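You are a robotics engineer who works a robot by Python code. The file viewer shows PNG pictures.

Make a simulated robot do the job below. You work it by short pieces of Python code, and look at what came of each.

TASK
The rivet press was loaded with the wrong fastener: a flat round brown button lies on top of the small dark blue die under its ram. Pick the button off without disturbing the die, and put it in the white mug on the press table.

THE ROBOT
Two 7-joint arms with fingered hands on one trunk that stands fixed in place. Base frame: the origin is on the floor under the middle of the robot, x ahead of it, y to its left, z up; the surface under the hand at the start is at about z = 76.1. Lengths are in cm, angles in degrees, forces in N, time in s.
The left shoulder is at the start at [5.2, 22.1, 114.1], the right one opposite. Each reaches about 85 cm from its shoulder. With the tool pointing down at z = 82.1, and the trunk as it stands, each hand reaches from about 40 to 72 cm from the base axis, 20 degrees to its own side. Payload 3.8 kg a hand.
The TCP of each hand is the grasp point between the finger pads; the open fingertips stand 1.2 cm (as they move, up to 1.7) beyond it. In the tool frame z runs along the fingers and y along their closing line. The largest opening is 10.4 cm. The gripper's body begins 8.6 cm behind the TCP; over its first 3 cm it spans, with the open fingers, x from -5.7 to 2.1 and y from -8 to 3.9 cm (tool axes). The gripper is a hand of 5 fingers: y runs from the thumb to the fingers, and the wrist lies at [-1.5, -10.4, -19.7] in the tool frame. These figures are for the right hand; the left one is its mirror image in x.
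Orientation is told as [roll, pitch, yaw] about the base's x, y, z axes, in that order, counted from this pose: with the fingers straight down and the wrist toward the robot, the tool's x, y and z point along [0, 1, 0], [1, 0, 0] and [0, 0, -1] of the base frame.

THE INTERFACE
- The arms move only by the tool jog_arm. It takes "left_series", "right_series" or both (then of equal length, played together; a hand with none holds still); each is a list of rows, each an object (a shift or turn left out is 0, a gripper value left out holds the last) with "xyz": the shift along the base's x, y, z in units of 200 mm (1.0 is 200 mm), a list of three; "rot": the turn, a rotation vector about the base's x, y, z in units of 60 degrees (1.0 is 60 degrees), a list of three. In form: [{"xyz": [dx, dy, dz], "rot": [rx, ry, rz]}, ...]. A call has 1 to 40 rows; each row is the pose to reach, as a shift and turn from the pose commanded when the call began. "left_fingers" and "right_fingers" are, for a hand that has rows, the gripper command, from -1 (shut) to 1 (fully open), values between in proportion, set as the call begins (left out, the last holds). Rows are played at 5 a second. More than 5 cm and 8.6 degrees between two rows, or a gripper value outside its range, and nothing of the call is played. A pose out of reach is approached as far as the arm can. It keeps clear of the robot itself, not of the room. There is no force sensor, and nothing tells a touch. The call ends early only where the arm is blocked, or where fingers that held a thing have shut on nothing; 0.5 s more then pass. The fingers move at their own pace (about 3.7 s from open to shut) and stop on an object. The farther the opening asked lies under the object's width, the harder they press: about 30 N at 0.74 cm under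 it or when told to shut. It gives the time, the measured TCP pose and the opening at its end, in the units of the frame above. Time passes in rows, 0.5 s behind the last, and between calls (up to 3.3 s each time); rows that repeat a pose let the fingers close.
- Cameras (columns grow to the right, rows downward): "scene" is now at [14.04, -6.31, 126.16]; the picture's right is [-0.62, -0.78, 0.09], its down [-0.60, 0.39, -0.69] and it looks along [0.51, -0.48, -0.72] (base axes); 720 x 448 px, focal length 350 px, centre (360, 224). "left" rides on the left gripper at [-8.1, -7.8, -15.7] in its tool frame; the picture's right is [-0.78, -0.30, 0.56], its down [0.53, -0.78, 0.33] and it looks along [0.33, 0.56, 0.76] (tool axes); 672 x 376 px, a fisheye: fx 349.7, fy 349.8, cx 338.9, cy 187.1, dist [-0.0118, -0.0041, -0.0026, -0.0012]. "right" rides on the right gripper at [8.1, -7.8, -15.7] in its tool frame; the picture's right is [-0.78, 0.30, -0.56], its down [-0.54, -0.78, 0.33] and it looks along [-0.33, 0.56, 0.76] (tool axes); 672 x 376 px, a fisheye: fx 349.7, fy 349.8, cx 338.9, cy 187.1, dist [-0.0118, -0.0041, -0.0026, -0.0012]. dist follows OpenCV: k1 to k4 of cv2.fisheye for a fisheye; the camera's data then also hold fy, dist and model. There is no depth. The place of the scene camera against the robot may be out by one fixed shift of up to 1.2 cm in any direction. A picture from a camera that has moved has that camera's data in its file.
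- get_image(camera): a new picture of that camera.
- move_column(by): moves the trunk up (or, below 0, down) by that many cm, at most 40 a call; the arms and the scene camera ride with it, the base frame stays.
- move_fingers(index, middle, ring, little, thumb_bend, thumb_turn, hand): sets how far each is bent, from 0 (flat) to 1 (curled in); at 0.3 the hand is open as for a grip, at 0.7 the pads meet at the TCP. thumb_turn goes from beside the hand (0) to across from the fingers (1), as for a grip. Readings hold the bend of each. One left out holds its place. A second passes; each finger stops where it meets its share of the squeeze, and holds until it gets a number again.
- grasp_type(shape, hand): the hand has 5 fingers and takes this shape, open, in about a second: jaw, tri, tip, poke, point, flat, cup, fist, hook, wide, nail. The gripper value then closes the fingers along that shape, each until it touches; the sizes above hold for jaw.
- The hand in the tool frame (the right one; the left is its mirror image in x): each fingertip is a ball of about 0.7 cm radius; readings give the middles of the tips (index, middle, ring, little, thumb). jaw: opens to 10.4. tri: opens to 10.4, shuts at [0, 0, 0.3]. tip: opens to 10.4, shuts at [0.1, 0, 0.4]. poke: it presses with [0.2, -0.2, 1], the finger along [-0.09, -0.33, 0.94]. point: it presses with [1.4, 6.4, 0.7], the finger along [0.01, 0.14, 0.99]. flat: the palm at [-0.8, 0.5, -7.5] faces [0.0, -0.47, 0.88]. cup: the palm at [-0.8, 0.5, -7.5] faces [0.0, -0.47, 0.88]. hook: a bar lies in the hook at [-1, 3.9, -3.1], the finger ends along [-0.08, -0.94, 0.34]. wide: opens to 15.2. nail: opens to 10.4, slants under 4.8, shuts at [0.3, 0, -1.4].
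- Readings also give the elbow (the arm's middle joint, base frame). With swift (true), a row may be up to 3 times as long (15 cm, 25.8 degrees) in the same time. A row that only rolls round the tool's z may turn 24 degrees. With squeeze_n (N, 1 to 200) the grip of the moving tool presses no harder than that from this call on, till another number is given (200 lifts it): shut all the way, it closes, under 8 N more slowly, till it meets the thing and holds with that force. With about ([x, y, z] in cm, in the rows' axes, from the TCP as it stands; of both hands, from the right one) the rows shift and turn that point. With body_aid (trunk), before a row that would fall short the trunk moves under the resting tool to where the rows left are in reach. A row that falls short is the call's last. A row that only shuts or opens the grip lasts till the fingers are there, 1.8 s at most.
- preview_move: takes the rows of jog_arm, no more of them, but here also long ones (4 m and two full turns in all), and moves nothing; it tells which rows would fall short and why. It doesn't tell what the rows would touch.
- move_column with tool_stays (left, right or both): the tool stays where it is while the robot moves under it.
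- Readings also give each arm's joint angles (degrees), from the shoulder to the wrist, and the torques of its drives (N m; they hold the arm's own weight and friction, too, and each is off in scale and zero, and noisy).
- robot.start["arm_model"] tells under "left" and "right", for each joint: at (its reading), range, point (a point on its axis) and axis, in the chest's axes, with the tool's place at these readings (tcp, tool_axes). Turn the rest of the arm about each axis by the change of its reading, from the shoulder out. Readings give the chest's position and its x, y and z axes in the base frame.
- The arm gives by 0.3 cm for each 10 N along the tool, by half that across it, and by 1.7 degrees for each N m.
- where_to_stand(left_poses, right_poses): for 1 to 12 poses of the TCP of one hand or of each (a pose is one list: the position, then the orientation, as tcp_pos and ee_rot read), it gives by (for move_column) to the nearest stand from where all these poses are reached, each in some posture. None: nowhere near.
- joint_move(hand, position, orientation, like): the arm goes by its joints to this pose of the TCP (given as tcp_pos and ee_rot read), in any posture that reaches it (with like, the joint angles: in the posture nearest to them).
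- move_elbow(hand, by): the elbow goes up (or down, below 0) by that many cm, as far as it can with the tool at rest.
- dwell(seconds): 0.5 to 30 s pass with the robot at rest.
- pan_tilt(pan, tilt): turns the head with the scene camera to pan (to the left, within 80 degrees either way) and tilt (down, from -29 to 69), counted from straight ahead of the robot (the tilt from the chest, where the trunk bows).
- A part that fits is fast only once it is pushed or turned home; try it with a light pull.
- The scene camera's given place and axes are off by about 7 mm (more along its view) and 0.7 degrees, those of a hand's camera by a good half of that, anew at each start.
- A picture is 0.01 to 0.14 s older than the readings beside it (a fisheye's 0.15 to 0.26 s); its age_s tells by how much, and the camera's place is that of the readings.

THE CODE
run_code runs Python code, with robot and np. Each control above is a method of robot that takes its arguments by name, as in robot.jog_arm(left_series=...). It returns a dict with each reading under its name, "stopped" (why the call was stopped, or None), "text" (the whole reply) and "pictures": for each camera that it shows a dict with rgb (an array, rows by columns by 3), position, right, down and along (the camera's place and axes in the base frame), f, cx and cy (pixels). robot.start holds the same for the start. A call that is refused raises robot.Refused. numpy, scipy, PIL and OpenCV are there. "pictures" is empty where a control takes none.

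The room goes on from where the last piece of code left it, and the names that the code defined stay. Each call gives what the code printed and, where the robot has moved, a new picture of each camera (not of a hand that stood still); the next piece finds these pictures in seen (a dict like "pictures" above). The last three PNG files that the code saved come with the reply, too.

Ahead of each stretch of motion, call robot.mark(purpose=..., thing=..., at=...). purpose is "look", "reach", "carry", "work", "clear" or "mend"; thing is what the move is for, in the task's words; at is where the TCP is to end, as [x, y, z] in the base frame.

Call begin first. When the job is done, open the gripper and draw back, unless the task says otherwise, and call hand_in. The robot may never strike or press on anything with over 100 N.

Request:
begin()

```text
The code runs in /workdir/runs/start0.
time: 0.0
left_tcp_pos: [46.73, -0.06, 115.34]
left_ee_rot: [0.0, -0.1, 0.1]
left_width: 10.35
left_shape: jaw
left_bend: [0.3, 0.3, 0.3, 0.3, 0.3, 0.97]
left_fingertips: [[-0.63, 5.84, 0.32], [1.09, 5.92, 0.34], [2.83, 6.03, 0.03], [4.28, 5.65, -1.88], [0.01, -5.85, 0.19]]
left_joint angles: [101.7, 18.4, -57.1, 104.2, 61.2, -115.2, 69.9]
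left_joint torques: [13.91, -0.3, 6.87, -0.35, -0.63, 0.25, 0.05]
left_elbow: [33.45, 28.94, 117.1]
right_tcp_pos: [41.1, -44.28, 115.73]
right_ee_rot: [0.0, 0.0, 0.0]
right_width: 10.38
right_shape: jaw
right_bend: [0.3, 0.3, 0.3, 0.3, 0.3, 0.97]
right_fingertips: [[0.6, 5.8, 0.34], [-1.04, 5.92, 0.47], [-2.77, 5.94, 0.03], [-4.31, 5.74, -1.91], [0.03, -5.96, 0.21]]
right_joint angles: [38.8, 73.9, 20.1, 109.3, 78.7, -107.4, 13.8]
right_joint torques: [6.17, 10.65, 5.18, 0.38, -0.15, 0.91, -0.22]
right_elbow: [11.38, -50.29, 109.48]
trunk travel left (down, up): [-22.0, 23.7]
chest position: [1.32, -0.04, 114.67]
chest axes: [[0.9891, 0.0002, -0.1474], [-0.0002, 1.0, 0.0001], [0.1474, -0.0001, 0.9891]]
head pan, tilt: [-38.5, 39.3]
at 0 s; pictures: scene, right, left
```

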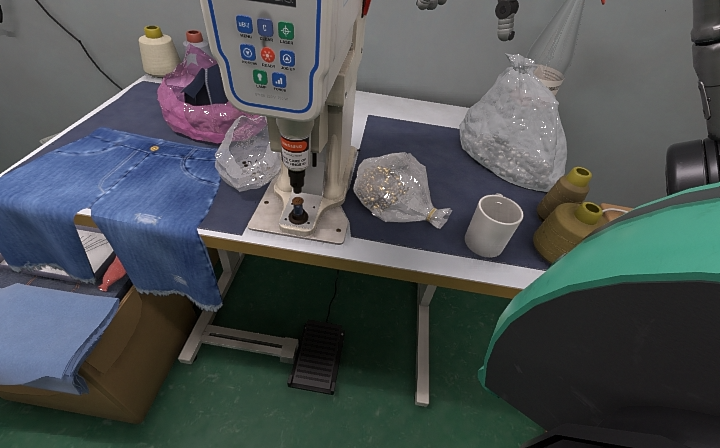

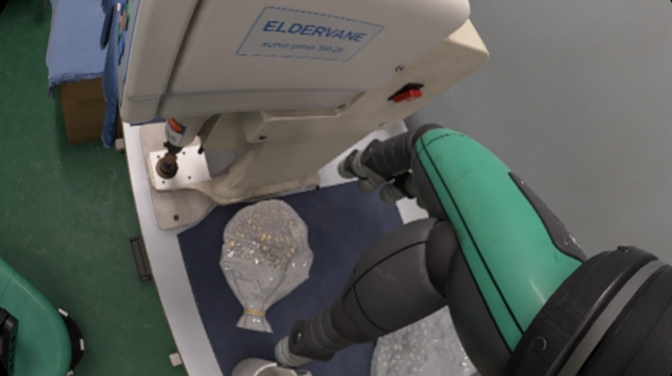

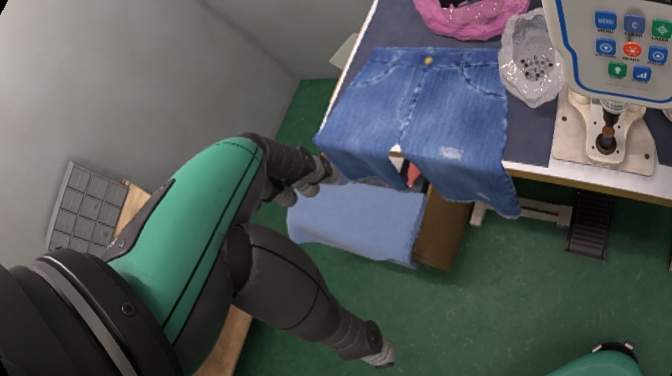

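```python
import numpy as np, cv2, json
from PIL import Image
S=robot.start
print(S.keys())
for k,p in S['pictures'].items():
    print(k,{a:(b if a!='rgb' else b.shape) for a,b in p.items()})
print(json.dumps(S['arm_model'],default=str))
def crop(p,x0,y0,x1,y1,s,name):
    im=Image.fromarray(p['rgb'][y0:y1,x0:x1]).resize(((x1-x0)*s,(y1-y0)*s),Image.BICUBIC); im.save(name)
P=S['pictures']
crop(P['scene'],240,130,370,260,7,'a.png')
crop(P['right'],120,100,250,230,7,'b.png')
crop(P['left'],545,70,672,197,7,'c.png')
```

```text
dict_keys(['stopped', 'text', 'time', 'left_tcp_pos', 'left_ee_rot', 'left_width', 'left_shape', 'left_bend', 'left_fingertips', 'left_joint angles', 'left_joint torques', 'left_elbow', 'right_tcp_pos', 'right_ee_rot', 'right_width', 'right_shape', 'right_bend', 'right_fingertips', 'right_joint angles', 'right_joint torques', 'right_elbow', 'trunk travel left (down, up)', 'chest position', 'chest axes', 'head pan, tilt', 'pictures', 'arm_model'])
scene {'position': array([ 14.04,  -6.31, 126.16]), 'right': array([-0.6153, -0.783 ,  0.0917]), 'down': array([-0.6045,  0.394 , -0.6924]), 'along': array([ 0.506 , -0.4814, -0.7157]), 'f': 350.2, 'cx': 360.0, 'cy': 224.0, 'age_s': 0.036, 'rgb': (448, 720, 3)}
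right {'position': array([ 33.29, -36.08, 131.43]), 'right': array([ 0.297 , -0.7763,  0.556 ]), 'down': array([-0.7761, -0.5355, -0.3331]), 'along': array([ 0.5562, -0.3325, -0.7616]), 'f': 349.7, 'cx': 338.9, 'cy': 187.1, 'fy': 349.8, 'dist': array([-0.0118, -0.0041, -0.0026, -0.0012]), 'model': 'fisheye', 'age_s': 0.25, 'rgb': (376, 672, 3)}
left {'position': array([ 38.9 ,  -8.23, 131.23]), 'right': array([-0.2963, -0.7764, -0.5563]), 'down': array([-0.7781,  0.534 , -0.3308]), 'along': array([ 0.5538,  0.3348, -0.7623]), 'f': 349.7, 'cx': 338.9, 'cy': 187.1, 'fy': 349.8, 'dist': array([-0.0118, -0.0041, -0.0026, -0.0012]), 'model': 'fisheye', 'age_s': 0.211, 'rgb': (376, 672, 3)}
{"left": {"at": [101.72, 18.35, -57.11, 104.23, 61.19, -115.17, 69.88], "range": [[-66.0, 170.0], [-23.0, 147.0], [-147.0, 147.0], [2.0, 144.0], [-164.0, 164.0], [-115.0, 115.0], [-172.0, 172.0]], "point": [[3.97, 15.22, 0.02], [3.97, 22.12, 0.02], [12.11, 24.88, 1.71], [31.55, 28.96, 7.39], [33.43, 20.36, 13.83], [31.55, 1.41, 25.43], [35.47, 1.41, 21.57]], "axis": [[0.0, -1.0, 0.0001], [-0.2033, 0.0001, 0.9791], [-0.9293, -0.3149, -0.193], [0.3381, -0.5156, -0.7873], [0.0845, 0.8499, -0.5202], [-0.6583, -0.3443, -0.6694], [-0.7129, -0.0002, 0.7012]], "slides": [false, false, false, false, false, false, false], "tcp": [44.78, -0.09, 7.46], "tool_axes": [[-0.0004, 1.0, 0.0], [0.9891, 0.0004, 0.1474], [0.1474, 0.0, -0.9891]]}, "right": {"at": [38.82, 73.87, 20.11, 109.32, 78.65, -107.36, 13.79], "range": [[-66.0, 170.0], [-23.0, 147.0], [-147.0, 147.0], [2.0, 144.0], [-164.0, 164.0], [-115.0, 115.0], [-172.0, 172.0]], "point": [[3.97, -15.2, 0.02], [3.97, -22.1, 0.03], [5.5, -30.51, -1.87], [10.61, -50.43, -3.79], [16.2, -50.82, 5.57], [25.94, -45.74, 24.97], [29.87, -45.74, 21.11]], "axis":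 [[0.0, -1.0, 0.0001], [-0.779, -0.0001, -0.6271], [0.1742, -0.9606, -0.2164], [-0.8335, -0.2609, 0.487], [0.4371, 0.2278, 0.8701], [0.1673, -0.9711, 0.1701], [0.713, 0.0, -0.7012]], "slides": [false, false, false, false, false, false, false], "tcp": [39.18, -44.24, 7.0], "tool_axes": [[-0.0002, 1.0, -0.0002], [0.9891, 0.0002, 0.1474], [0.1474, -0.0002, -0.9891]]}}
at 0 s; pictures: a.png, b.png, c.png
```

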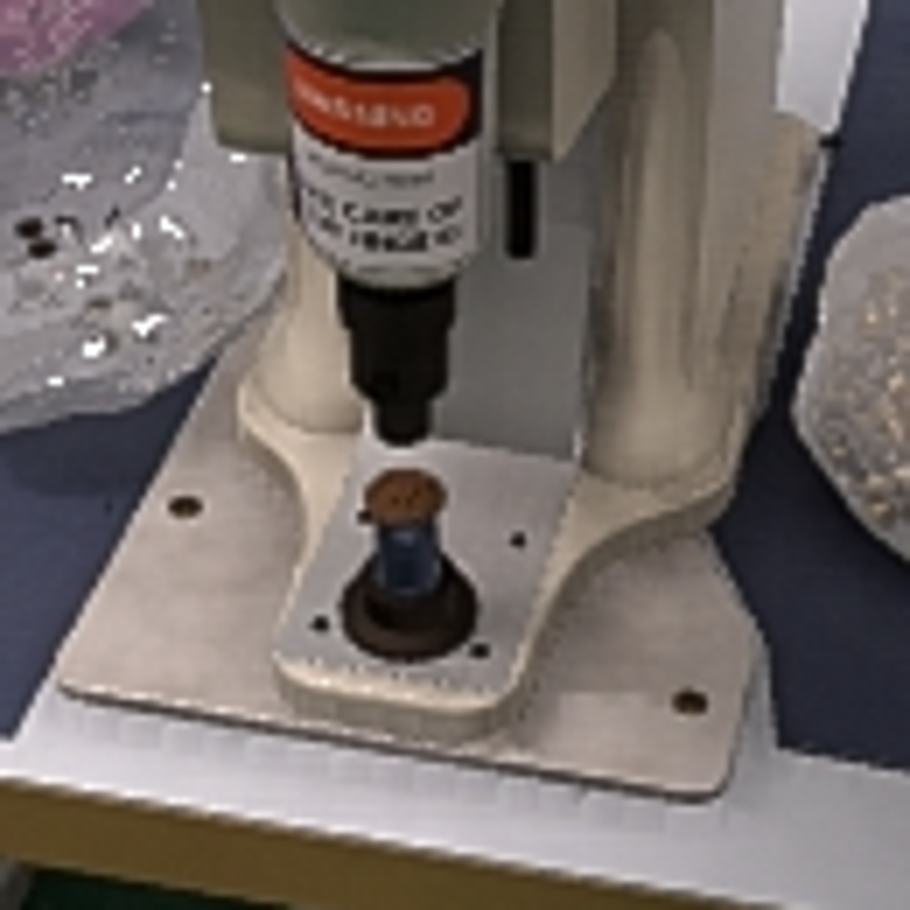

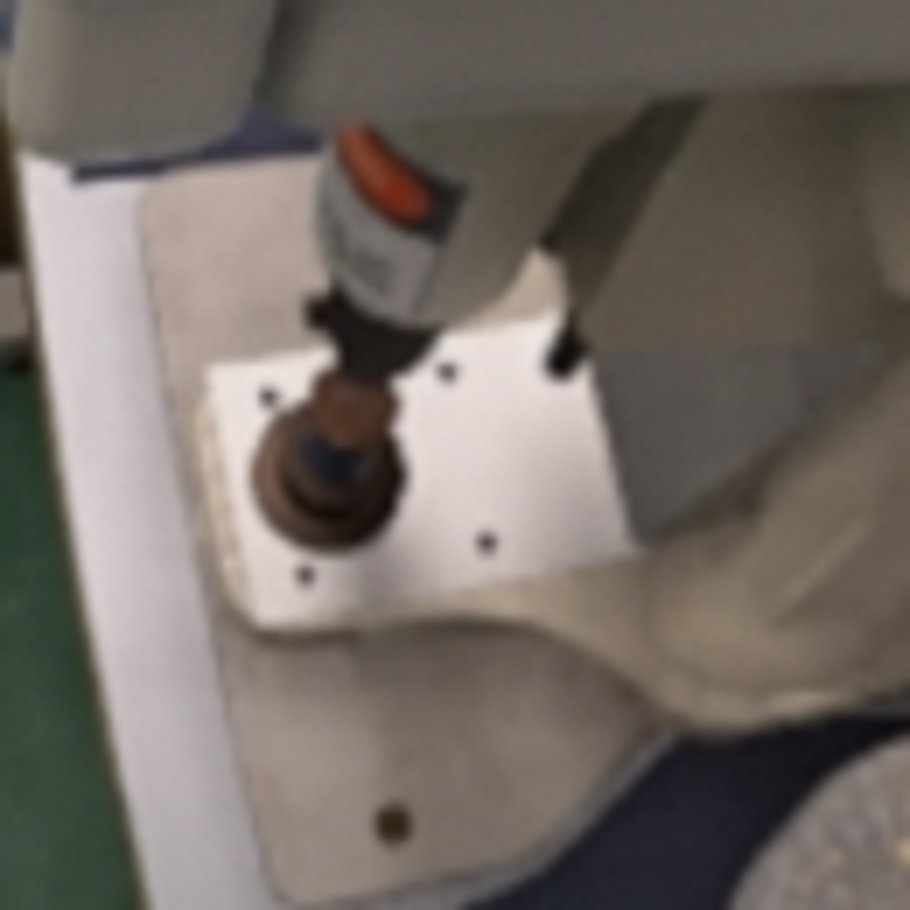

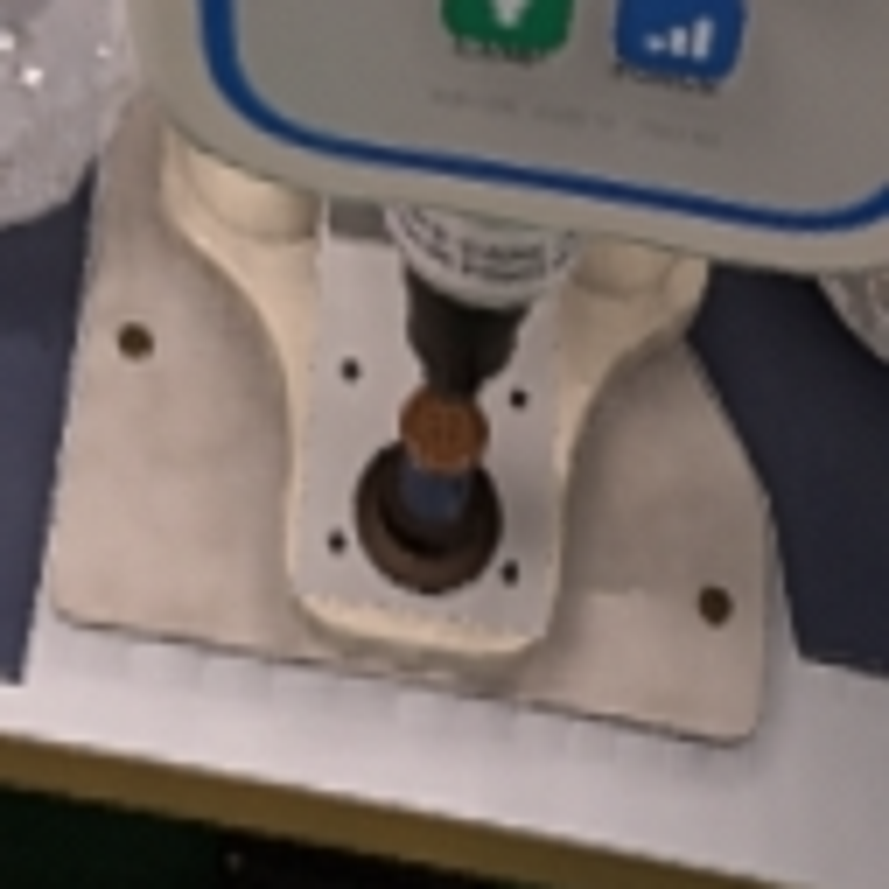

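```python
def ray(p,u,v):
    if p.get('model')=='fisheye':
        K=np.array([[p['f'],0,p['cx']],[0,p['fy'],p['cy']],[0,0,1.]])
        xd=(u-p['cx'])/p['f']; yd=(v-p['cy'])/p['fy']; td=np.hypot(xd,yd); t=td; k=p['dist']
        for _ in range(20):
            t=td/(1+k[0]*t**2+k[1]*t**4+k[2]*t**6+k[3]*t**8)
        d=np.array([np.sin(t)*xd/td,np.sin(t)*yd/td,np.cos(t)])
    else:
        d=np.array([(u-p['cx'])/p['f'],(v-p['cy'])/p['f'],1.])
    w=d[0]*np.array(p['right'])+d[1]*np.array(p['down'])+d[2]*np.array(p['along'])
    return np.array(p['position'],float),w/np.linalg.norm(w)
def proj(p,X):
    d=np.array(X,float)-p['position']; x,y,z=d@p['right'],d@p['down'],d@p['along']
    if p.get('model')=='fisheye':
        r=np.hypot(x,y); t=np.arctan2(r,z); k=p['dist']; td=t*(1+k[0]*t**2+k[1]*t**4+k[2]*t**6+k[3]*t**8)
        return np.array([p['cx']+p['f']*td*x/r,p['cy']+p['fy']*td*y/r])
    return np.array([p['cx']+p['f']*x/z,p['cy']+p['f']*y/z])
def tri(obs):
    A=np.zeros((3,3));b=np.zeros(3);rs=[]
    for p,u,v in obs:
        o,d=ray(p,u,v);M=np.eye(3)-np.outer(d,d);A+=M;b+=M@o;rs.append((o,M))
    X=np.linalg.solve(A,b)
    return X.round(2),[round(float(np.linalg.norm(M@(X-o))),2) for o,M in rs]
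def onz(p,u,v,z):
    o,d=ray(p,u,v);return (o+d*(z-o[2])/d[2]).round(2)
sc,rc,lc=P['scene'],P['right'],P['left']
a=lambda x,y:(sc,240+x/7-.5,130+y/7-.5)
b=lambda x,y:(rc,120+x/7-.5,100+y/7-.5)
c=lambda x,y:(lc,545+x/7-.5,70+y/7-.5)
print('button',tri([a(405,495),b(354,408),c(444,429)]))
print('button rl',tri([b(354,408),c(444,429)]))
print('hole FL',tri([a(321,623),b(268,397),c(337,541)]))
print('hole FR',tri([a(480,650),b(306,575),c(510,572)]))
print('hole BR',tri([a(518,540),b(487,543),c(518,399)]))
print('hole BL',tri([a(364,516),b(447,372),c(350,370)]))
print('plate hole R',tri([a(690,701),b(393,824),c(715,605)]))
print('plate hole L',tri([a(185,506),c(135,341)]))
print('plate corner FR',tri([a(718,797),b(285,900),c(750,738)]))
for n,(u,v) in dict(edgeL=(200,232),edgeR=(520,290),mugbase=(484,245)).items(): print(n,onz(sc,u,v,76.1))
crop(sc,440,160,620,290,5,'a.png')
crop(sc,180,0,400,200,5,'b.png')
crop(rc,100,0,500,376,3,'c.png')
```

```text
button (array([ 55.69, -29.86,  82.44]), [0.24, 0.22, 0.32])
button rl (array([ 55.73, -29.97,  82.05]), [0.23, 0.23])
hole FL (array([ 56.49, -27.55,  78.39]), [0.19, 0.22, 0.31])
hole FR (array([ 53.45, -30.66,  78.24]), [0.22, 0.22, 0.3])
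hole BR (array([ 56.6 , -33.83,  78.17]), [0.17, 0.24, 0.32])
hole BL (array([ 59.69, -30.73,  78.21]), [0.19, 0.23, 0.32])
plate hole R (array([ 50.15, -35.36,  76.49]), [0.22, 0.22, 0.3])
plate hole L (array([ 63.41, -26.9 ,  77.71]), [0.01, 0.01])
plate corner FR (array([ 47.25, -34.14,  76.11]), [0.15, 0.25, 0.29])
edgeL [ 64.09 -13.73  76.1 ]
edgeR [ 20.95 -53.92  76.1 ]
mugbase [ 31.44 -57.08  76.1 ]
at 0 s; pictures: a.png, b.png, c.png
```

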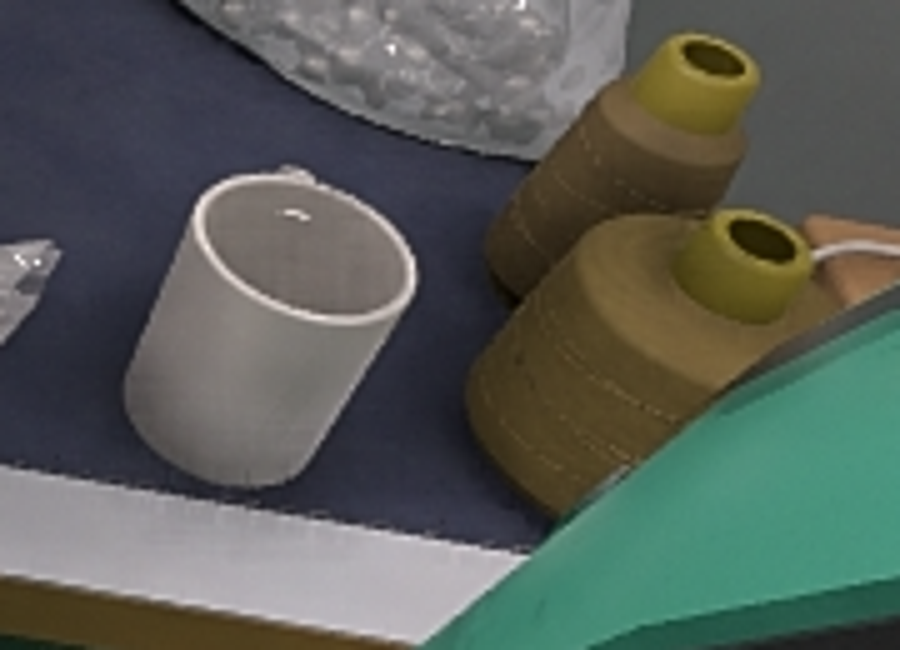

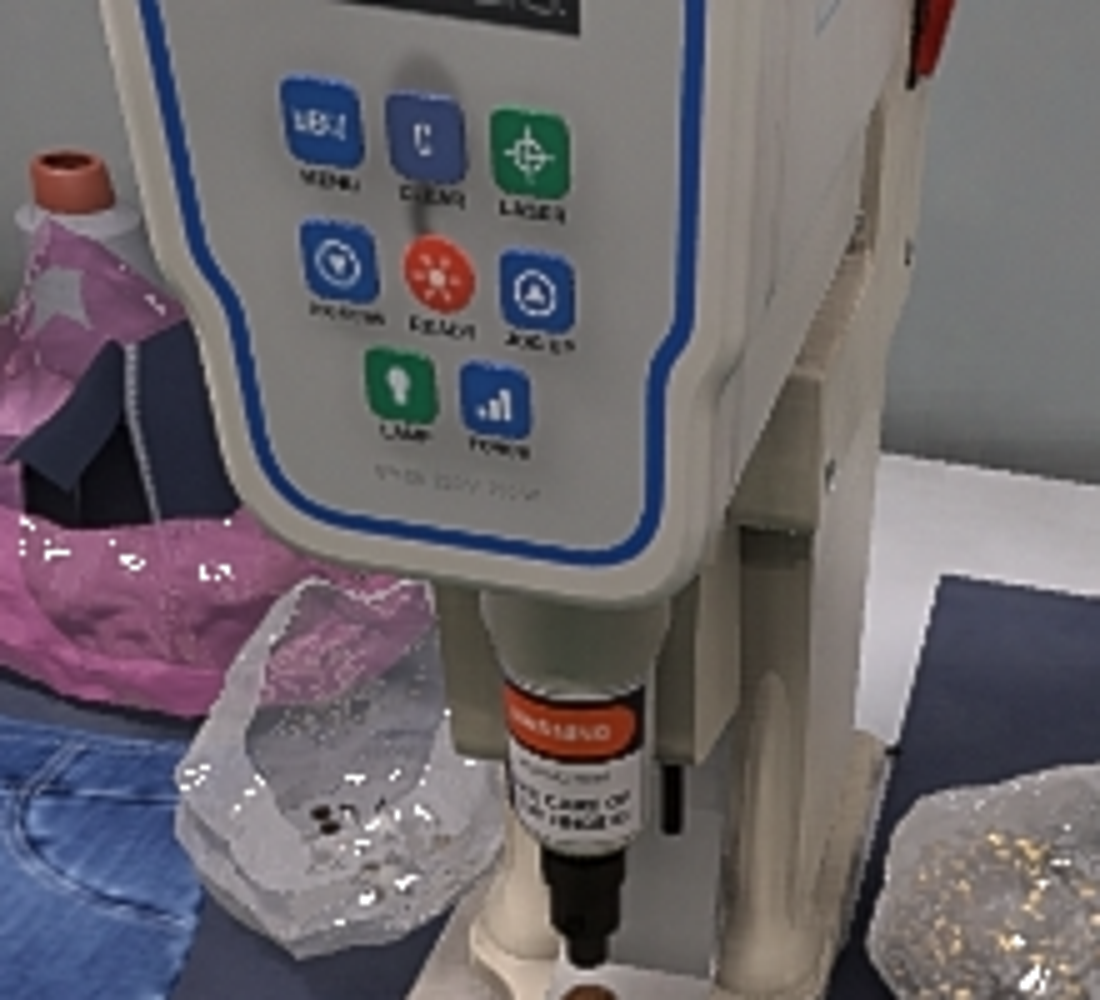

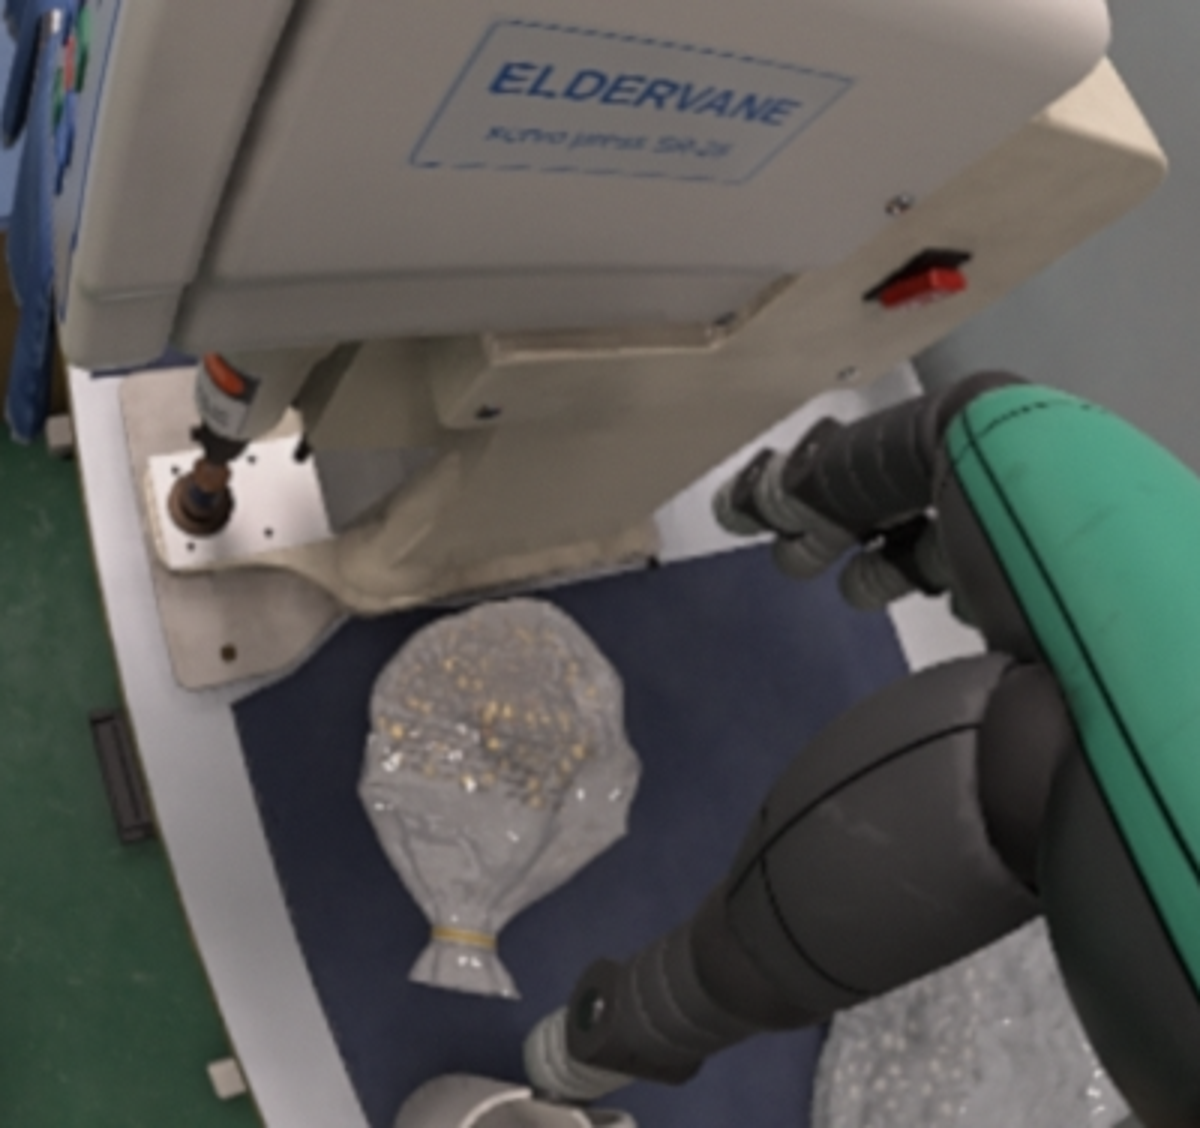

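```python
B=np.array([55.69,-29.86,82.44])
U=np.array([1,-1,0])/2**.5; V=np.array([1,1,0])/2**.5
def pf(X): d=np.array(X)-B; return np.array([d@U,d@V,X[2]]).round(2)
def onaxis(p,u,v,uoff=0):
    o,d=ray(p,u,v); t=((B+uoff*U-o)@U)/(d@U); return pf(o+t*d)
for n,(x,y) in dict(btnL=(364,495),btnR=(446,497),dieL=(378,545),dieR=(438,545),dieBotL=(382,575),holderL=(342,605),holderR=(476,610),ramtipL=(372,425),ramtipR=(432,425),ram2L=(352,380),ram2R=(447,380),ram3L=(340,315),ram3R=(455,315),sleeveL=(300,215),sleeveR=(482,225)).items():
    print(n,onaxis(*a(x,y)))
print('ram tip front',onaxis(*a(402,445),-0.75))
s2=lambda x,y:(sc,180+x/5-.5,y/5-.5)
r2=lambda x,y:(rc,100+x/3-.5,y/3-.5)
X,e=tri([s2(439,275),(lc,632,49)]);print('ready',pf(X),e)
X,e=tri([s2(400,385),(lc,617.5,70)]);print('lamp',pf(X),e)
X,e=tri([s2(495,402),(lc,642,74)]);print('force',pf(X),e)
X,e=tri([s2(650,600),r2(75,360)]);print('head corner',pf(X),e)
X,e=tri([a(520,255),b(560,368)]);print('pin',pf(X),e)
X,e=tri([a(552,160),b(592,350)]);print('block corner',pf(X),e)
X,e=tri([a(582,462),b(635,550)]);print('anvil BR',pf(X),e)
X,e=tri([a(505,700),b(255,622),c(545,640)]);print('anvil FR',pf(X),e)
# mug
m=lambda x,y:(sc,440+x/5-.5,160+y/5-.5)
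rim=[(195,220),(215,185),(260,174),(320,183),(380,215),(414,265),(400,302),(345,323),(280,310),(220,268)]
base=[(125,395),(140,440),(185,474),(240,487),(290,480)]
def circ(pts):
    pts=np.array(pts)[:,:2];A=np.c_[2*pts,np.ones(len(pts))];s=np.linalg.lstsq(A,(pts**2).sum(1),rcond=None)[0];return s[:2].round(2),round(np.sqrt(s[2]+s[:2]@s[:2]),2)
print('base',circ([onz(*m(*q),76.3) for q in base]))
for z in (84,85,85.5,86,87): print(z,circ([onz(*m(*q),z) for q in rim]))
for n,q,z in (('cone1',(762,240),88),('cone2',(714,57),88)): print(n,onz(*m(*q),z))
print('bag',onz(sc,390,185,79),onz(sc,440,217,77))
```

```text
btnL [-0.    1.29 82.37]
btnR [-0.   -0.88 82.74]
dieL [-0.    1.   80.64]
dieR [-0.   -0.63 80.97]
dieBotL [-0.    0.94 79.55]
holderL [-0.    2.1  78.17]
holderR [-0.   -1.61 78.75]
ramtipL [-0.    0.96 84.83]
ramtipR [ 0.   -0.59 85.13]
ram2L [-0.    1.4  86.22]
ram2R [-0.   -1.01 86.67]
ram3L [-0.    1.59 88.22]
ram3R [-0.   -1.25 88.74]
sleeveL [-0.    2.39 91.03]
sleeveR [ 0.   -1.95 91.52]
ram tip front [-0.75  0.   84.99]
ready [-9.4900e+00  1.0000e-02  1.1141e+02] [0.07, 0.07]
lamp [ -9.71   1.03 109.07] [0.06, 0.06]
force [ -9.65  -1.05 108.98] [0.05, 0.05]
head corner [ -8.34  -4.38 103.89] [0.28, 0.28]
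pin [ 3.12 -2.24 88.39] [0.07, 0.07]
block corner [ 2.76 -3.19 91.57] [0.17, 0.17]
anvil BR [ 7.24 -3.03 78.16] [0.09, 0.09]
anvil FR [-2.47 -3.1  78.12] [0.17, 0.27, 0.32]
base (array([ 31.88, -57.17]), np.float64(3.68))
84 (array([ 32.67, -59.18]), np.float64(4.01))
85 (array([ 32.22, -57.92]), np.float64(3.92))
85.5 (array([ 32.01, -57.29]), np.float64(3.87))
86 (array([ 31.78, -56.67]), np.float64(3.82))
87 (array([ 31.34, -55.41]), np.float64(3.73))
cone1 [ 21.83 -68.76  88.  ]
cone2 [ 28.34 -78.01  88.  ]
bag [ 52.97 -50.6   79.  ] [ 41.3  -54.55  77.  ]
at 0 s; pictures: none, as the robot has not moved
```

```python
from scipy.spatial.transform import Rotation as Rot, Slerp
R0=np.array([[0,1,0],[1,0,0],[0,0,-1.]]).T
def Rm(rpy): return Rot.from_euler('xyz',rpy,degrees=True).as_matrix()@R0
def rpy(R): return Rot.from_matrix(R@R0.T).as_euler('xyz',degrees=True)
def Rg(psi,th,roll=0):
    p,t=np.radians([psi,th]); z=np.array([np.cos(p)*np.cos(t),np.sin(p)*np.cos(t),-np.sin(t)]); y=np.array([np.sin(p),-np.cos(p),0]); x=np.cross(y,z)
    return np.c_[x,y,z]@Rot.from_euler('z',roll,degrees=True).as_matrix()
cmd_p=np.array(S['right_tcp_pos']); cmd_R=Rm(S['right_ee_rot'])
def rows(poses):
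    return [dict(xyz=((np.array(p)-cmd_p)/20).tolist(),rot=(Rot.from_matrix(R@cmd_R.T).as_rotvec(degrees=True)/60).tolist()) for p,R in poses]
for psi in (0,-15,-30):
  for th in (25,35):
    R=Rg(psi,th); pre=B-10*U+[0,0,2]
    r=robot.preview_move(right_series=rows([(np.array([38,-30,98.]),R),(pre,R),(B,R)]))
    print(psi,th,rpy(R).round(1),'wrist',(B+R@[-1.5,-10.4,-19.7]).round(1),'cam',pf(B+R@[8.1,-7.8,-15.7])); print(r['text'])
```

```text
0 25 [ 65.   0. -90.] wrist [ 37.2 -19.5  89.4] cam [-13.16  -2.13  96.42]
right hand would fall short: row 1, 2, 3 (row 1: joint 4 at its end (1 is at the shoulder); short by 13.6 cm and 62.0 degrees; another posture of the arm reaches the last pose; with body_aid the robot looks for a place from which the rows are in reach)
right fingertips at the last pose, as now bent (base frame): [[56.2, -35.6, 82.9], [55.6, -35.7, 81.4], [54.5, -35.7, 80.0], [52.1, -35.5, 79.4], [55.9, -23.9, 82.4]]
0 35 [ 55.   0. -90.] wrist [ 38.7 -19.5  92.5] cam [-11.32  -0.29  98.08]
right hand would fall short: row 1, 2, 3 (row 1: joint 4 at its end (1 is at the shoulder); short by 13.1 cm and 58.0 degrees; another posture of the arm reaches the last pose; with body_aid the robot looks for a place from which the rows are in reach)
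right fingertips at the last pose, as now bent (base frame): [[56.3, -35.6, 82.8], [55.4, -35.7, 81.4], [54.1, -35.7, 80.2], [51.7, -35.5, 80.1], [55.8, -23.9, 82.4]]
-15 25 [  65.    0. -105.] wrist [ 40.5 -15.   89.4] cam [-13.26   1.35  96.42]
right hand would fall short: row 1, 2, 3 (row 1: joint 4 at its end (1 is at the shoulder); short by 14.6 cm and 75.0 degrees; another posture of the arm reaches the last pose; with body_aid the robot looks for a place from which the rows are in reach)
right fingertips at the last pose, as now bent (base frame): [[54.7, -35.6, 82.9], [54.0, -35.5, 81.4], [53.0, -35.2, 80.0], [50.8, -34.4, 79.4], [57.4, -24.2, 82.4]]
-15 35 [  55.    0. -105.] wrist [ 42.  -15.4  92.5] cam [-11.01   2.65  98.08]
right hand would fall short: row 1, 2, 3 (row 1: joint 4 at its end (1 is at the shoulder); short by 14.1 cm and 70.0 degrees; another posture of the arm reaches the last pose; with body_aid the robot looks for a place from which the rows are in reach)
right fingertips at the last pose, as now bent (base frame): [[54.7, -35.6, 82.8], [53.9, -35.5, 81.4], [52.6, -35.1, 80.2], [50.3, -34.3, 80.1], [57.4, -24.2, 82.4]]
-30 25 [  65.    0. -120.] wrist [ 44.9 -11.6  89.4] cam [-12.46   4.74  96.42]
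right hand would fall short: row 1, 2, 3 (row 1: joint 4 at its end (1 is at the shoulder); short by 15.4 cm and 86.0 degrees; another posture of the arm reaches the last pose; with body_aid the robot looks for a place from which the rows are in reach)
right fingertips at the last pose, as now bent (base frame): [[53.2, -35.1, 82.9], [52.6, -34.9, 81.4], [51.7, -34.4, 80.0], [49.8, -33.0, 79.4], [58.8, -24.8, 82.4]]
-30 35 [  55.    0. -120.] wrist [ 46.2 -12.4  92.5] cam [-9.95  5.41 98.08]
right hand would fall short: row 1, 2, 3 (row 1: joint 4 at its end (1 is at the shoulder); short by 14.8 cm and 81.0 degrees; another posture of the arm reaches the last pose; with body_aid the robot looks for a place from which the rows are in reach)
right fingertips at the last pose, as now bent (base frame): [[53.3, -35.1, 82.8], [52.5, -34.8, 81.4], [51.3, -34.1, 80.2], [49.3, -32.8, 80.1], [58.8, -24.8, 82.4]]
at 0 s; pictures: scene
```

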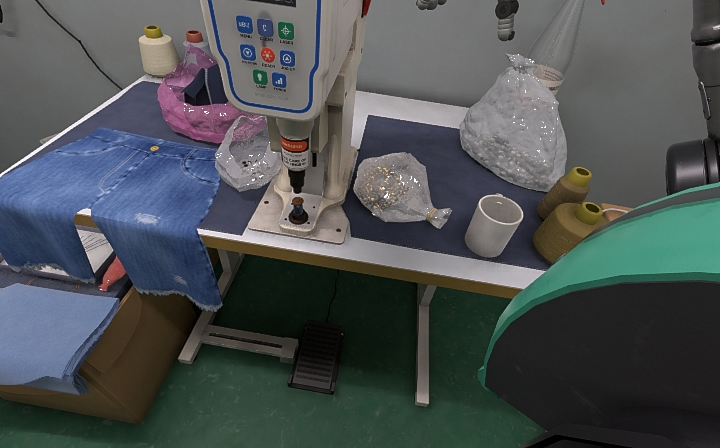

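```python
AM=S['arm_model']['right']; CP=np.array(S['chest position']); CA=np.array(S['chest axes']).T
q0=np.array(AM['at']); PT=np.array(AM['point']); AX=np.array(AM['axis']); RG=np.array(AM['range'])
def fk(q,dz=0):
    R=np.eye(3);t=np.zeros(3);pts=[]
    for i in range(7):
        pts.append(R@PT[i]+t)
        Ri=Rot.from_rotvec(AX[i]/np.linalg.norm(AX[i])*np.radians(q[i]-q0[i])).as_matrix()
        t=R@(PT[i]-Ri@PT[i])+t;R=R@Ri
    c=CP+[0,0,dz]
    return c+CA@(R@AM['tcp']+t),CA@R@np.array(AM['tool_axes']).T,[c+CA@p for p in pts]
from scipy.optimize import least_squares
def ik(p,R,qs,dz=0,w=0.003):
    def f(q):
        a,b,_=fk(q,dz);return np.r_[a-p,Rot.from_matrix(b@R.T).as_rotvec()*30,(q-qs)*w]
    s=least_squares(f,np.clip(qs,RG[:,0]+2.1,RG[:,1]-2.1),bounds=(RG[:,0]+2,RG[:,1]-2));return s.x,np.linalg.norm(s.fun[:6])
for j4 in (109,120,130,140,144):
    q=q0.copy();q[3]=j4;_,_,pts=fk(q);print(j4,np.linalg.norm(pts[5]-pts[1]).round(1))
rng=np.random.default_rng(0)
for psi,th in ((-10,30),):
    for k in range(14):
        q,e=ik(B,Rg(psi,th),rng.uniform(RG[:,0],RG[:,1]))
        if e<0.1: print(q.round(0),'elbow',fk(q)[2][3].round(0))
def path(keys,ns):
    out=[]
    for (p0,Ra),(p1,Rb),n in zip(keys[:-1],keys[1:],ns):
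        sl=Slerp([0,1],Rot.from_matrix([Ra,Rb]))
        for i in range(1,n+1): out.append((np.array(p0)+(np.array(p1)-p0)*i/n,sl(i/n).as_matrix()))
    return out
R=Rg(-10,30)
pa=path([(cmd_p,cmd_R),(B+[-9,3,2.5],R),(B,R)],[14,3])
q=q0
for p,Rr in pa:
    q,e=ik(p,Rr,q);pts=fk(q)[2];print(p.round(0),q.round(0),round(e,2),'elb',pts[3].round(0),'wr',pts[5].round(0),'cam',pf(p+Rr@[8.1,-7.8,-15.7]),'idx',pf(p+Rr@[1,6,0]))
print(robot.preview_move(right_series=rows(pa))['text'])
```

```text
109 40.9
120 36.3
130 31.7
140 27.0
144 25.0
[ 38.  44. -57. 106. 162. 100. -11.] elbow [ 18. -40.  95.]
[  7. -21.   4. 106. -70. -54. 123.] elbow [  8. -12.  87.]
[  90.   44. -120.  106. -162.  100.   23.] elbow [ 27. -41. 109.]
[  71.   49.  -97.  106.    4. -102. -170.] elbow [ 24. -42. 104.]
[  71.   49.  -97.  106.    4. -102. -170.] elbow [ 24. -42. 104.]
[ 24.  34. -39. 106. -31. -94. 157.] elbow [ 14. -37.  90.]
[  39.   44.  -59.  106.  -17. -100.  170.] elbow [ 18. -41.  95.]
[  7. -21.   4. 106. -70. -54. 123.] elbow [  8. -12.  87.]
[ 41. -43. 114.] [  32.   65.   28.  117.   71. -108.   21.] 0.0 elb [ 12. -49. 105.] wr [ 30. -44. 132.] cam [-12.06 -19.19 129.16] idx [  3.35 -14.84 113.96]
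[ 42. -42. 111.] [  26.   58.   32.  123.   63. -107.   27.] 0.0 elb [ 12. -48. 102.] wr [ 29. -43. 129.] cam [-12.75 -18.07 126.89] idx [  3.22 -14.22 112.15]
[ 42. -41. 109.] [  21.   52.   35.  130.   56. -106.   33.] 0.0 elb [ 11. -46.  98.] wr [ 28. -41. 126.] cam [-13.45 -16.92 124.62] idx [  3.02 -13.67 110.29]
[ 43. -39. 107.] [  16.   46.   35.  136.   48. -103.   39.] 0.0 elb [ 10. -44.  96.] wr [ 27. -39. 123.] cam [-14.15 -15.76 122.34] idx [  2.76 -13.19 108.38]
[ 43. -38. 105.] [ 11.  40.  33. 141.  39. -99.  46.] 0.0 elb [  9. -42.  93.] wr [ 27. -37. 120.] cam [-14.85 -14.58 120.07] idx [  2.41 -12.76 106.42]
[ 43. -37. 103.] [  9.  35.  29. 142.  29. -96.  51.] 1.24 elb [  8. -40.  91.] wr [ 28. -35. 117.] cam [-15.54 -13.39 117.79] idx [  1.97 -12.37 104.39]
[ 44. -36. 100.] [  9.  27.  23. 142.  16. -94.  54.] 2.57 elb [  8. -36.  89.] wr [ 29. -33. 114.] cam [-16.23 -12.17 115.52] idx [  1.44 -12.01 102.3 ]
[ 44. -34.  98.] [  8.  14.  17. 142.   0. -88.  56.] 3.28 elb [  8. -30.  86.] wr [ 30. -31. 111.] cam [-16.91 -10.94 113.25] idx [  0.83 -11.66 100.14]
[ 45. -33.  96.] [  4.  -1.  12. 142. -17. -78.  57.] 3.12 elb [  6. -22.  85.] wr [ 30. -27. 107.] cam [-17.59  -9.7  110.99] idx [  0.12 -11.3   97.91]
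[ 45. -32.  94.] [ -2. -14.   7. 142. -31. -66.  62.] 2.04 elb [  3. -15.  86.] wr [ 29. -24. 104.] cam [-18.25  -8.44 108.74] idx [ -0.67 -10.92  95.61]
[ 45. -31.  92.] [ -9. -21.   3. 142. -41. -58.  73.] 0.24 elb [ -0. -12.  87.] wr [ 28. -21. 101.] cam [-18.9   -7.18 106.49] idx [ -1.55 -10.5   93.25]
[ 46. -29.  89.] [-12. -21.  -2. 138. -53. -55.  90.] 0.0 elb [ -2. -12.  88.] wr [ 29. -19.  99.] cam [-19.54  -5.9  104.25] idx [ -2.51 -10.02  90.82]
[ 46. -28.  87.] [-13. -21.  -5. 132. -64. -56. 108.] 0.0 elb [ -2. -11.  88.] wr [ 30. -16.  96.] cam [-20.17  -4.62 102.02] idx [-3.54 -9.49 88.34]
[ 47. -27.  85.] [-12. -21.  -8. 125. -73. -59. 124.] 0.0 elb [ -1. -11.  88.] wr [ 31. -13.  94.] cam [-20.78  -3.33  99.8 ] idx [-4.63 -8.87 85.81]
[ 50. -28.  84.] [ -5. -20.  -4. 119. -71. -58. 124.] 0.0 elb [  2. -12.  87.] wr [ 34. -14.  93.] cam [-17.95  -1.91  98.97] idx [-1.81 -7.46 84.97]
[ 53. -29.  83.] [  1. -19.  -1. 113. -69. -58. 124.] 0.0 elb [  5. -13.  86.] wr [ 37. -15.  92.] cam [-15.12  -0.5   98.14] idx [ 1.02 -6.04 84.14]
[ 56. -30.  82.] [  7. -17.   2. 106. -68. -57. 125.] 0.0 elb [  8. -14.  86.] wr [ 40. -16.  91.] cam [-12.29   0.91  97.3 ] idx [ 3.85 -4.63 83.31]
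right hand would fall short: row 6, 7, 8, 9, 10, 11, 12, 13, 14, 15, 16 (row 6: joint 4 at its end (1 is at the shoulder); short by 0.6 cm and 2.0 degrees; another posture of the arm reaches the last pose; with body_aid the robot looks for a place from which the rows are in reach)
right fingertips at the last pose, as now bent (base frame): [[55.2, -35.6, 82.9], [54.4, -35.6, 81.4], [53.3, -35.4, 80.1], [50.9, -34.8, 79.8], [56.9, -24.1, 82.4]]
at 0 s; pictures: scene
```

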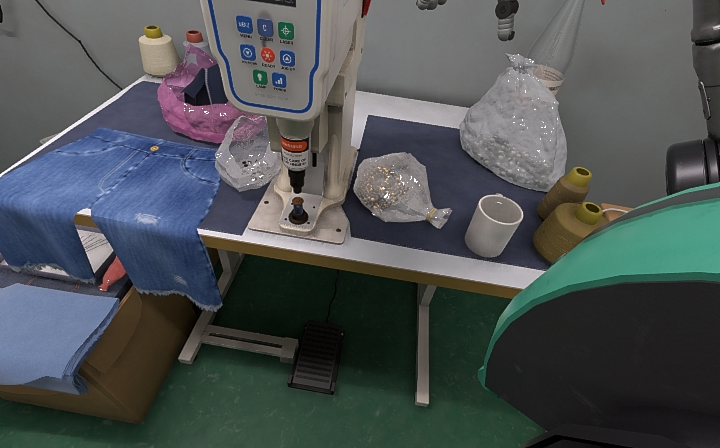

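```python
def bez(ctrl,t):
    c=[np.array(x,float) for x in ctrl]
    while len(c)>1: c=[(1-t)*a_+t*b_ for a_,b_ in zip(c[:-1],c[1:])]
    return c[0]
def show(pa,q):
    for p,Rr in pa:
        q,e=ik(p,Rr,q);pts=fk(q)[2];print(p.round(0),q.round(0),round(e,2),'elb',pts[3].round(0),'wr',pts[5].round(0),'cam',pf(p+Rr@[8.1,-7.8,-15.7]).round(0),'idx',pf(p+Rr@[1,6,0]).round(0))
    return q
RG_=Rg(0,28)
pre=np.array([47.5,-29.9,84.5])
sl=Slerp([0,1],Rot.from_matrix([cmd_R,RG_]))
n=16
pa=[(bez([cmd_p,[43,-45,96],[44,-41,86],pre],i/n),sl(i/n).as_matrix()) for i in range(1,n+1)]
pb=path([(pre,RG_),(B,RG_)],[3])
show(pa+pb,q0)
print(robot.preview_move(right_series=rows(pa+pb))['text'])
```

```text
[ 41. -44. 112.] [  29.   63.   31.  115.   69. -108.   16.] 0.0 elb [ 12. -49. 104.] wr [ 30. -46. 131.] cam [-11. -20. 128.] idx [  4. -16. 112.]
[ 42. -44. 109.] [  22.   55.   37.  121.   62. -107.   18.] 0.0 elb [ 11. -47. 100.] wr [ 29. -46. 127.] cam [-11. -20. 124.] idx [  5. -16. 109.]
[ 42. -44. 106.] [  16.   47.   40.  125.   56. -103.   20.] 0.0 elb [ 10. -45.  96.] wr [ 28. -45. 123.] cam [-11. -20. 121.] idx [  5. -16. 107.]
[ 42. -44. 103.] [ 11.  40.  42. 129.  50. -99.  22.] 0.0 elb [  8. -42.  93.] wr [ 28. -45. 120.] cam [-11. -20. 118.] idx [  6. -16. 104.]
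[ 43. -43. 100.] [  6.  33.  42. 132.  45. -93.  24.] 0.0 elb [  7. -40.  91.] wr [ 27. -44. 116.] cam [-11. -20. 116.] idx [  6. -16. 102.]
[ 43. -43.  98.] [  3.  26.  42. 134.  39. -88.  27.] 0.0 elb [  5. -37.  89.] wr [ 27. -43. 113.] cam [-11. -19. 113.] idx [  6. -16.  99.]
[ 43. -42.  95.] [ -0.  19.  40. 136.  33. -82.  30.] 0.0 elb [  3. -33.  87.] wr [ 26. -41. 110.] cam [-11. -19. 111.] idx [  6. -16.  97.]
[ 44. -42.  93.] [ -3.  12.  37. 138.  26. -76.  34.] 0.0 elb [  2. -30.  86.] wr [ 26. -40. 107.] cam [-12. -18. 109.] idx [  6. -16.  95.]
[ 44. -41.  91.] [ -5.   5.  35. 138.  20. -69.  37.] 0.0 elb [  1. -27.  85.] wr [ 26. -38. 104.] cam [-12. -17. 107.] idx [  5. -16.  93.]
[ 44. -40.  90.] [ -6.  -2.  31. 139.  12. -63.  41.] 0.0 elb [  0. -23.  85.] wr [ 26. -36. 102.] cam [-13. -16. 105.] idx [  5. -15.  92.]
[ 45. -38.  88.] [ -7.  -9.  28. 138.   5. -57.  44.] 0.0 elb [ -0. -19.  85.] wr [ 26. -34.  99.] cam [-14. -15. 104.] idx [  4. -15.  90.]
[ 45. -37.  87.] [ -8. -17.  25. 137.  -3. -51.  48.] 0.0 elb [  0. -15.  86.] wr [ 26. -31.  97.] cam [-14. -14. 102.] idx [  3. -14.  89.]
[ 46. -35.  86.] [-10. -21.  21. 136. -12. -45.  58.] 0.0 elb [ -1. -13.  87.] wr [ 27. -29.  96.] cam [-15. -13. 101.] idx [  2. -13.  88.]
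[ 46. -34.  85.] [-12. -21.  14. 134. -26. -41.  75.] 0.0 elb [ -2. -12.  87.] wr [ 27. -26.  94.] cam [-16. -11. 100.] idx [  1. -12.  87.]
[ 47. -32.  85.] [-14. -21.   8. 131. -40. -41.  93.] 0.0 elb [ -2. -12.  88.] wr [ 28. -23.  93.] cam [-17.  -9. 100.] idx [  0. -11.  86.]
[ 48. -30.  84.] [-14. -21.   3. 128. -54. -43. 110.] 0.0 elb [ -2. -12.  88.] wr [ 29. -19.  92.] cam [-18.  -7.  99.] idx [ -1. -10.  85.]
[ 50. -30.  84.] [ -8. -21.   4. 123. -55. -43. 110.] 0.0 elb [  0. -12.  87.] wr [ 32. -19.  92.] cam [-16.  -5.  98.] idx [ 1. -8. 85.]
[ 53. -30.  83.] [ -2. -20.   6. 117. -56. -43. 111.] 0.0 elb [  3. -12.  87.] wr [ 35. -19.  91.] cam [-15.  -4.  98.] idx [ 3. -6. 84.]
[ 56. -30.  82.] [  3. -19.   7. 111. -57. -43. 113.] 0.0 elb [  6. -13.  86.] wr [ 38. -19.  90.] cam [-13.  -2.  97.] idx [ 5. -4. 83.]
every row is in reach
right fingertips at the last pose, as now bent (base frame): [[56.2, -35.6, 82.9], [55.5, -35.7, 81.4], [54.4, -35.7, 80.1], [52.0, -35.5, 79.6], [55.8, -23.9, 82.4]]
at 0 s; pictures: scene
```

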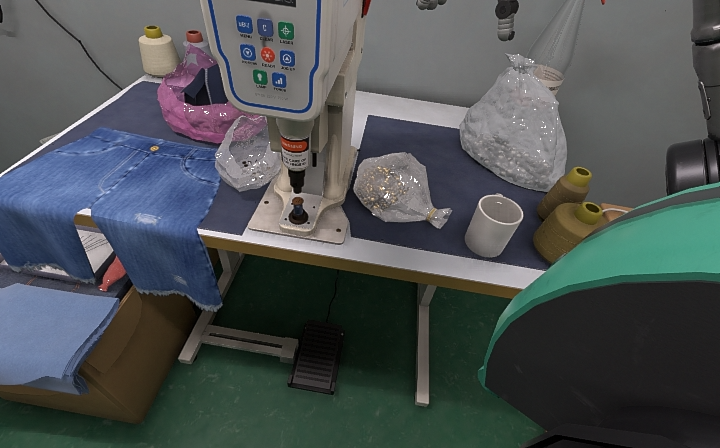

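```python
def rep(r):
    for k in ('stopped','time','right_tcp_pos','right_ee_rot','right_width','right_bend','right_fingertips','right_joint angles','right_elbow','chest position'): print(k,r.get(k))
LOG=[]
def go(poses,**kw):
    global cmd_p,cmd_R
    r=robot.jog_arm(right_series=rows(poses),**kw)
    cmd_p,cmd_R=np.array(poses[-1][0],float),poses[-1][1]
    rep(r);LOG.append(r);return r
robot.mark(purpose='reach',thing='brown button on the die',at=B.tolist())
r=robot.grasp_type(shape='tip',hand='right');rep(r)
r=go(pa[:10],right_fingers=-0.15)
print(r['text']);print(cmd_p,rpy(cmd_R))
```

```text
stopped None
time 0.9
right_tcp_pos [41.08, -44.28, 115.73]
right_ee_rot [0.0, 0.0, 0.0]
right_width 10.31
right_bend [0.31, 0.9, 0.93, 0.92, 0.3, 0.97]
right_fingertips [[0.14, 5.81, 0.32], [-0.81, -0.31, -4.31], [-2.5, -0.76, -5.23], [-3.61, -0.87, -5.53], [0.03, -5.96, 0.21]]
right_joint angles [38.8, 73.9, 20.1, 109.3, 78.6, -107.4, 13.8]
right_elbow [11.38, -50.29, 109.48]
chest position [1.31, -0.04, 114.67]
stopped None
time 3.5
right_tcp_pos [44.23, -39.64, 89.72]
right_ee_rot [39.9, -12.4, -57.0]
right_width 4.53
right_bend [0.53, 0.93, 0.95, 0.96, 0.53, 1.0]
right_fingertips [[0.1, 2.83, 0.37], [-0.95, -0.25, -4.72], [-2.45, -0.69, -5.5], [-3.62, -0.8, -6.2], [0.06, -3.06, 0.24]]
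right_joint angles [-12.8, 9.0, 29.0, 138.7, 12.7, -60.5, 53.0]
right_elbow [-2.89, -28.15, 86.26]
chest position [1.34, -0.03, 114.65]
time: 3.5
left_tcp_pos: [46.77, -0.06, 115.32]
left_ee_rot: [0.0, -0.1, 0.1]
left_width: 10.35
left_shape: jaw
left_bend: [0.3, 0.3, 0.3, 0.3, 0.3, 0.97]
left_fingertips: [[-0.63, 5.84, 0.32], [1.09, 5.92, 0.34], [2.83, 6.03, 0.03], [4.28, 5.65, -1.88], [0.01, -5.85, 0.19]]
left_joint angles: [101.7, 18.3, -57.1, 104.2, 61.2, -115.2, 69.9]
left_joint torques: [13.4, -0.07, 6.62, -0.06, -0.7, 0.31, 0.05]
left_elbow: [33.77, 28.85, 117.43]
right_tcp_pos: [44.23, -39.64, 89.72]
right_ee_rot: [39.9, -12.4, -57.0]
right_width: 4.53
right_shape: tip
right_bend: [0.53, 0.93, 0.95, 0.96, 0.53, 1.0]
right_fingertips: [[0.1, 2.83, 0.37], [-0.95, -0.25, -4.72], [-2.45, -0.69, -5.5], [-3.62, -0.8, -6.2], [0.06, -3.06, 0.24]]
right_joint angles: [-12.8, 9.0, 29.0, 138.7, 12.7, -60.5, 53.0]
right_joint torques: [2.52, 4.65, 1.87, 5.84, -0.11, 1.27, -0.25]
right_elbow: [-2.89, -28.15, 86.26]
right joints allow a turn about the tool's z of: [90.0, -60.0]
trunk travel left (down, up): [-22.0, 23.7]
chest position: [1.34, -0.03, 114.65]
chest axes: [[0.989, 0.0, -0.1478], [0.0, 1.0, 0.0], [0.1478, 0.0, 0.989]]
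head pan, tilt: [-38.5, 39.3]
[ 44.43789063 -39.51769531  89.83830078] [ 39.68403428 -12.21634028 -56.96364712]
at 3 s; pictures: scene, right
```

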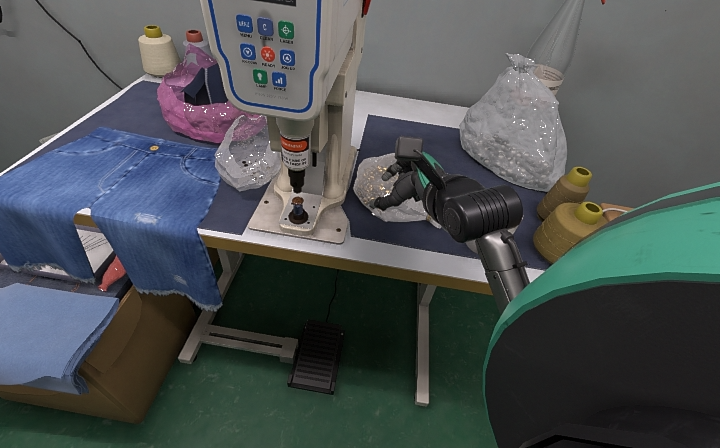

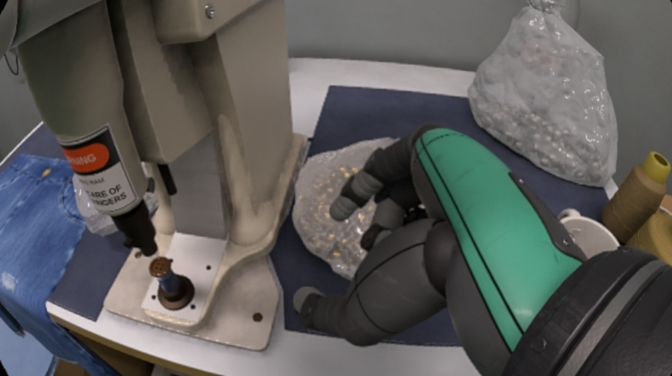

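```python
def snap(cam,n=6):
    rs=[robot.get_image(camera=cam) for _ in range(n)]
    p=dict(rs[-1]['pictures'][cam]); p['rgb']=np.mean([x['pictures'][cam]['rgb'] for x in rs],0).round().astype(np.uint8); p['r']=rs[-1]
    return p
v1=snap('right'); s1=snap('scene')
print({k:v for k,v in v1.items() if k not in('rgb','r')}); print(v1['r']['text'])
print({k:v for k,v in seen['right'].items() if k not in('rgb','r')})
crop(v1,110,215,230,335,8,'a.png'); crop(v1,270,160,430,350,5,'b.png'); crop(s1,350,125,470,245,8,'c.png')
```

```text
{'position': array([ 35.01, -32.2 , 104.9 ]), 'right': array([-0.6333, -0.7739, -0.0027]), 'down': array([-0.5105,  0.4202, -0.7503]), 'along': array([ 0.5817, -0.4737, -0.6612]), 'f': 349.7, 'cx': 338.9, 'cy': 187.1, 'fy': 349.8, 'dist': array([-0.0118, -0.0041, -0.0026, -0.0012]), 'model': 'fisheye', 'age_s': 0.251}
taken
{'position': array([ 35.01, -32.2 , 104.9 ]), 'right': array([-0.6333, -0.7739, -0.0027]), 'down': array([-0.5105,  0.4202, -0.7503]), 'along': array([ 0.5817, -0.4737, -0.6612]), 'f': 349.7, 'cx': 338.9, 'cy': 187.1, 'fy': 349.8, 'dist': array([-0.0118, -0.0041, -0.0026, -0.0012]), 'model': 'fisheye', 'age_s': 0.251}
at 3 s; pictures: a.png, b.png, c.png
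```

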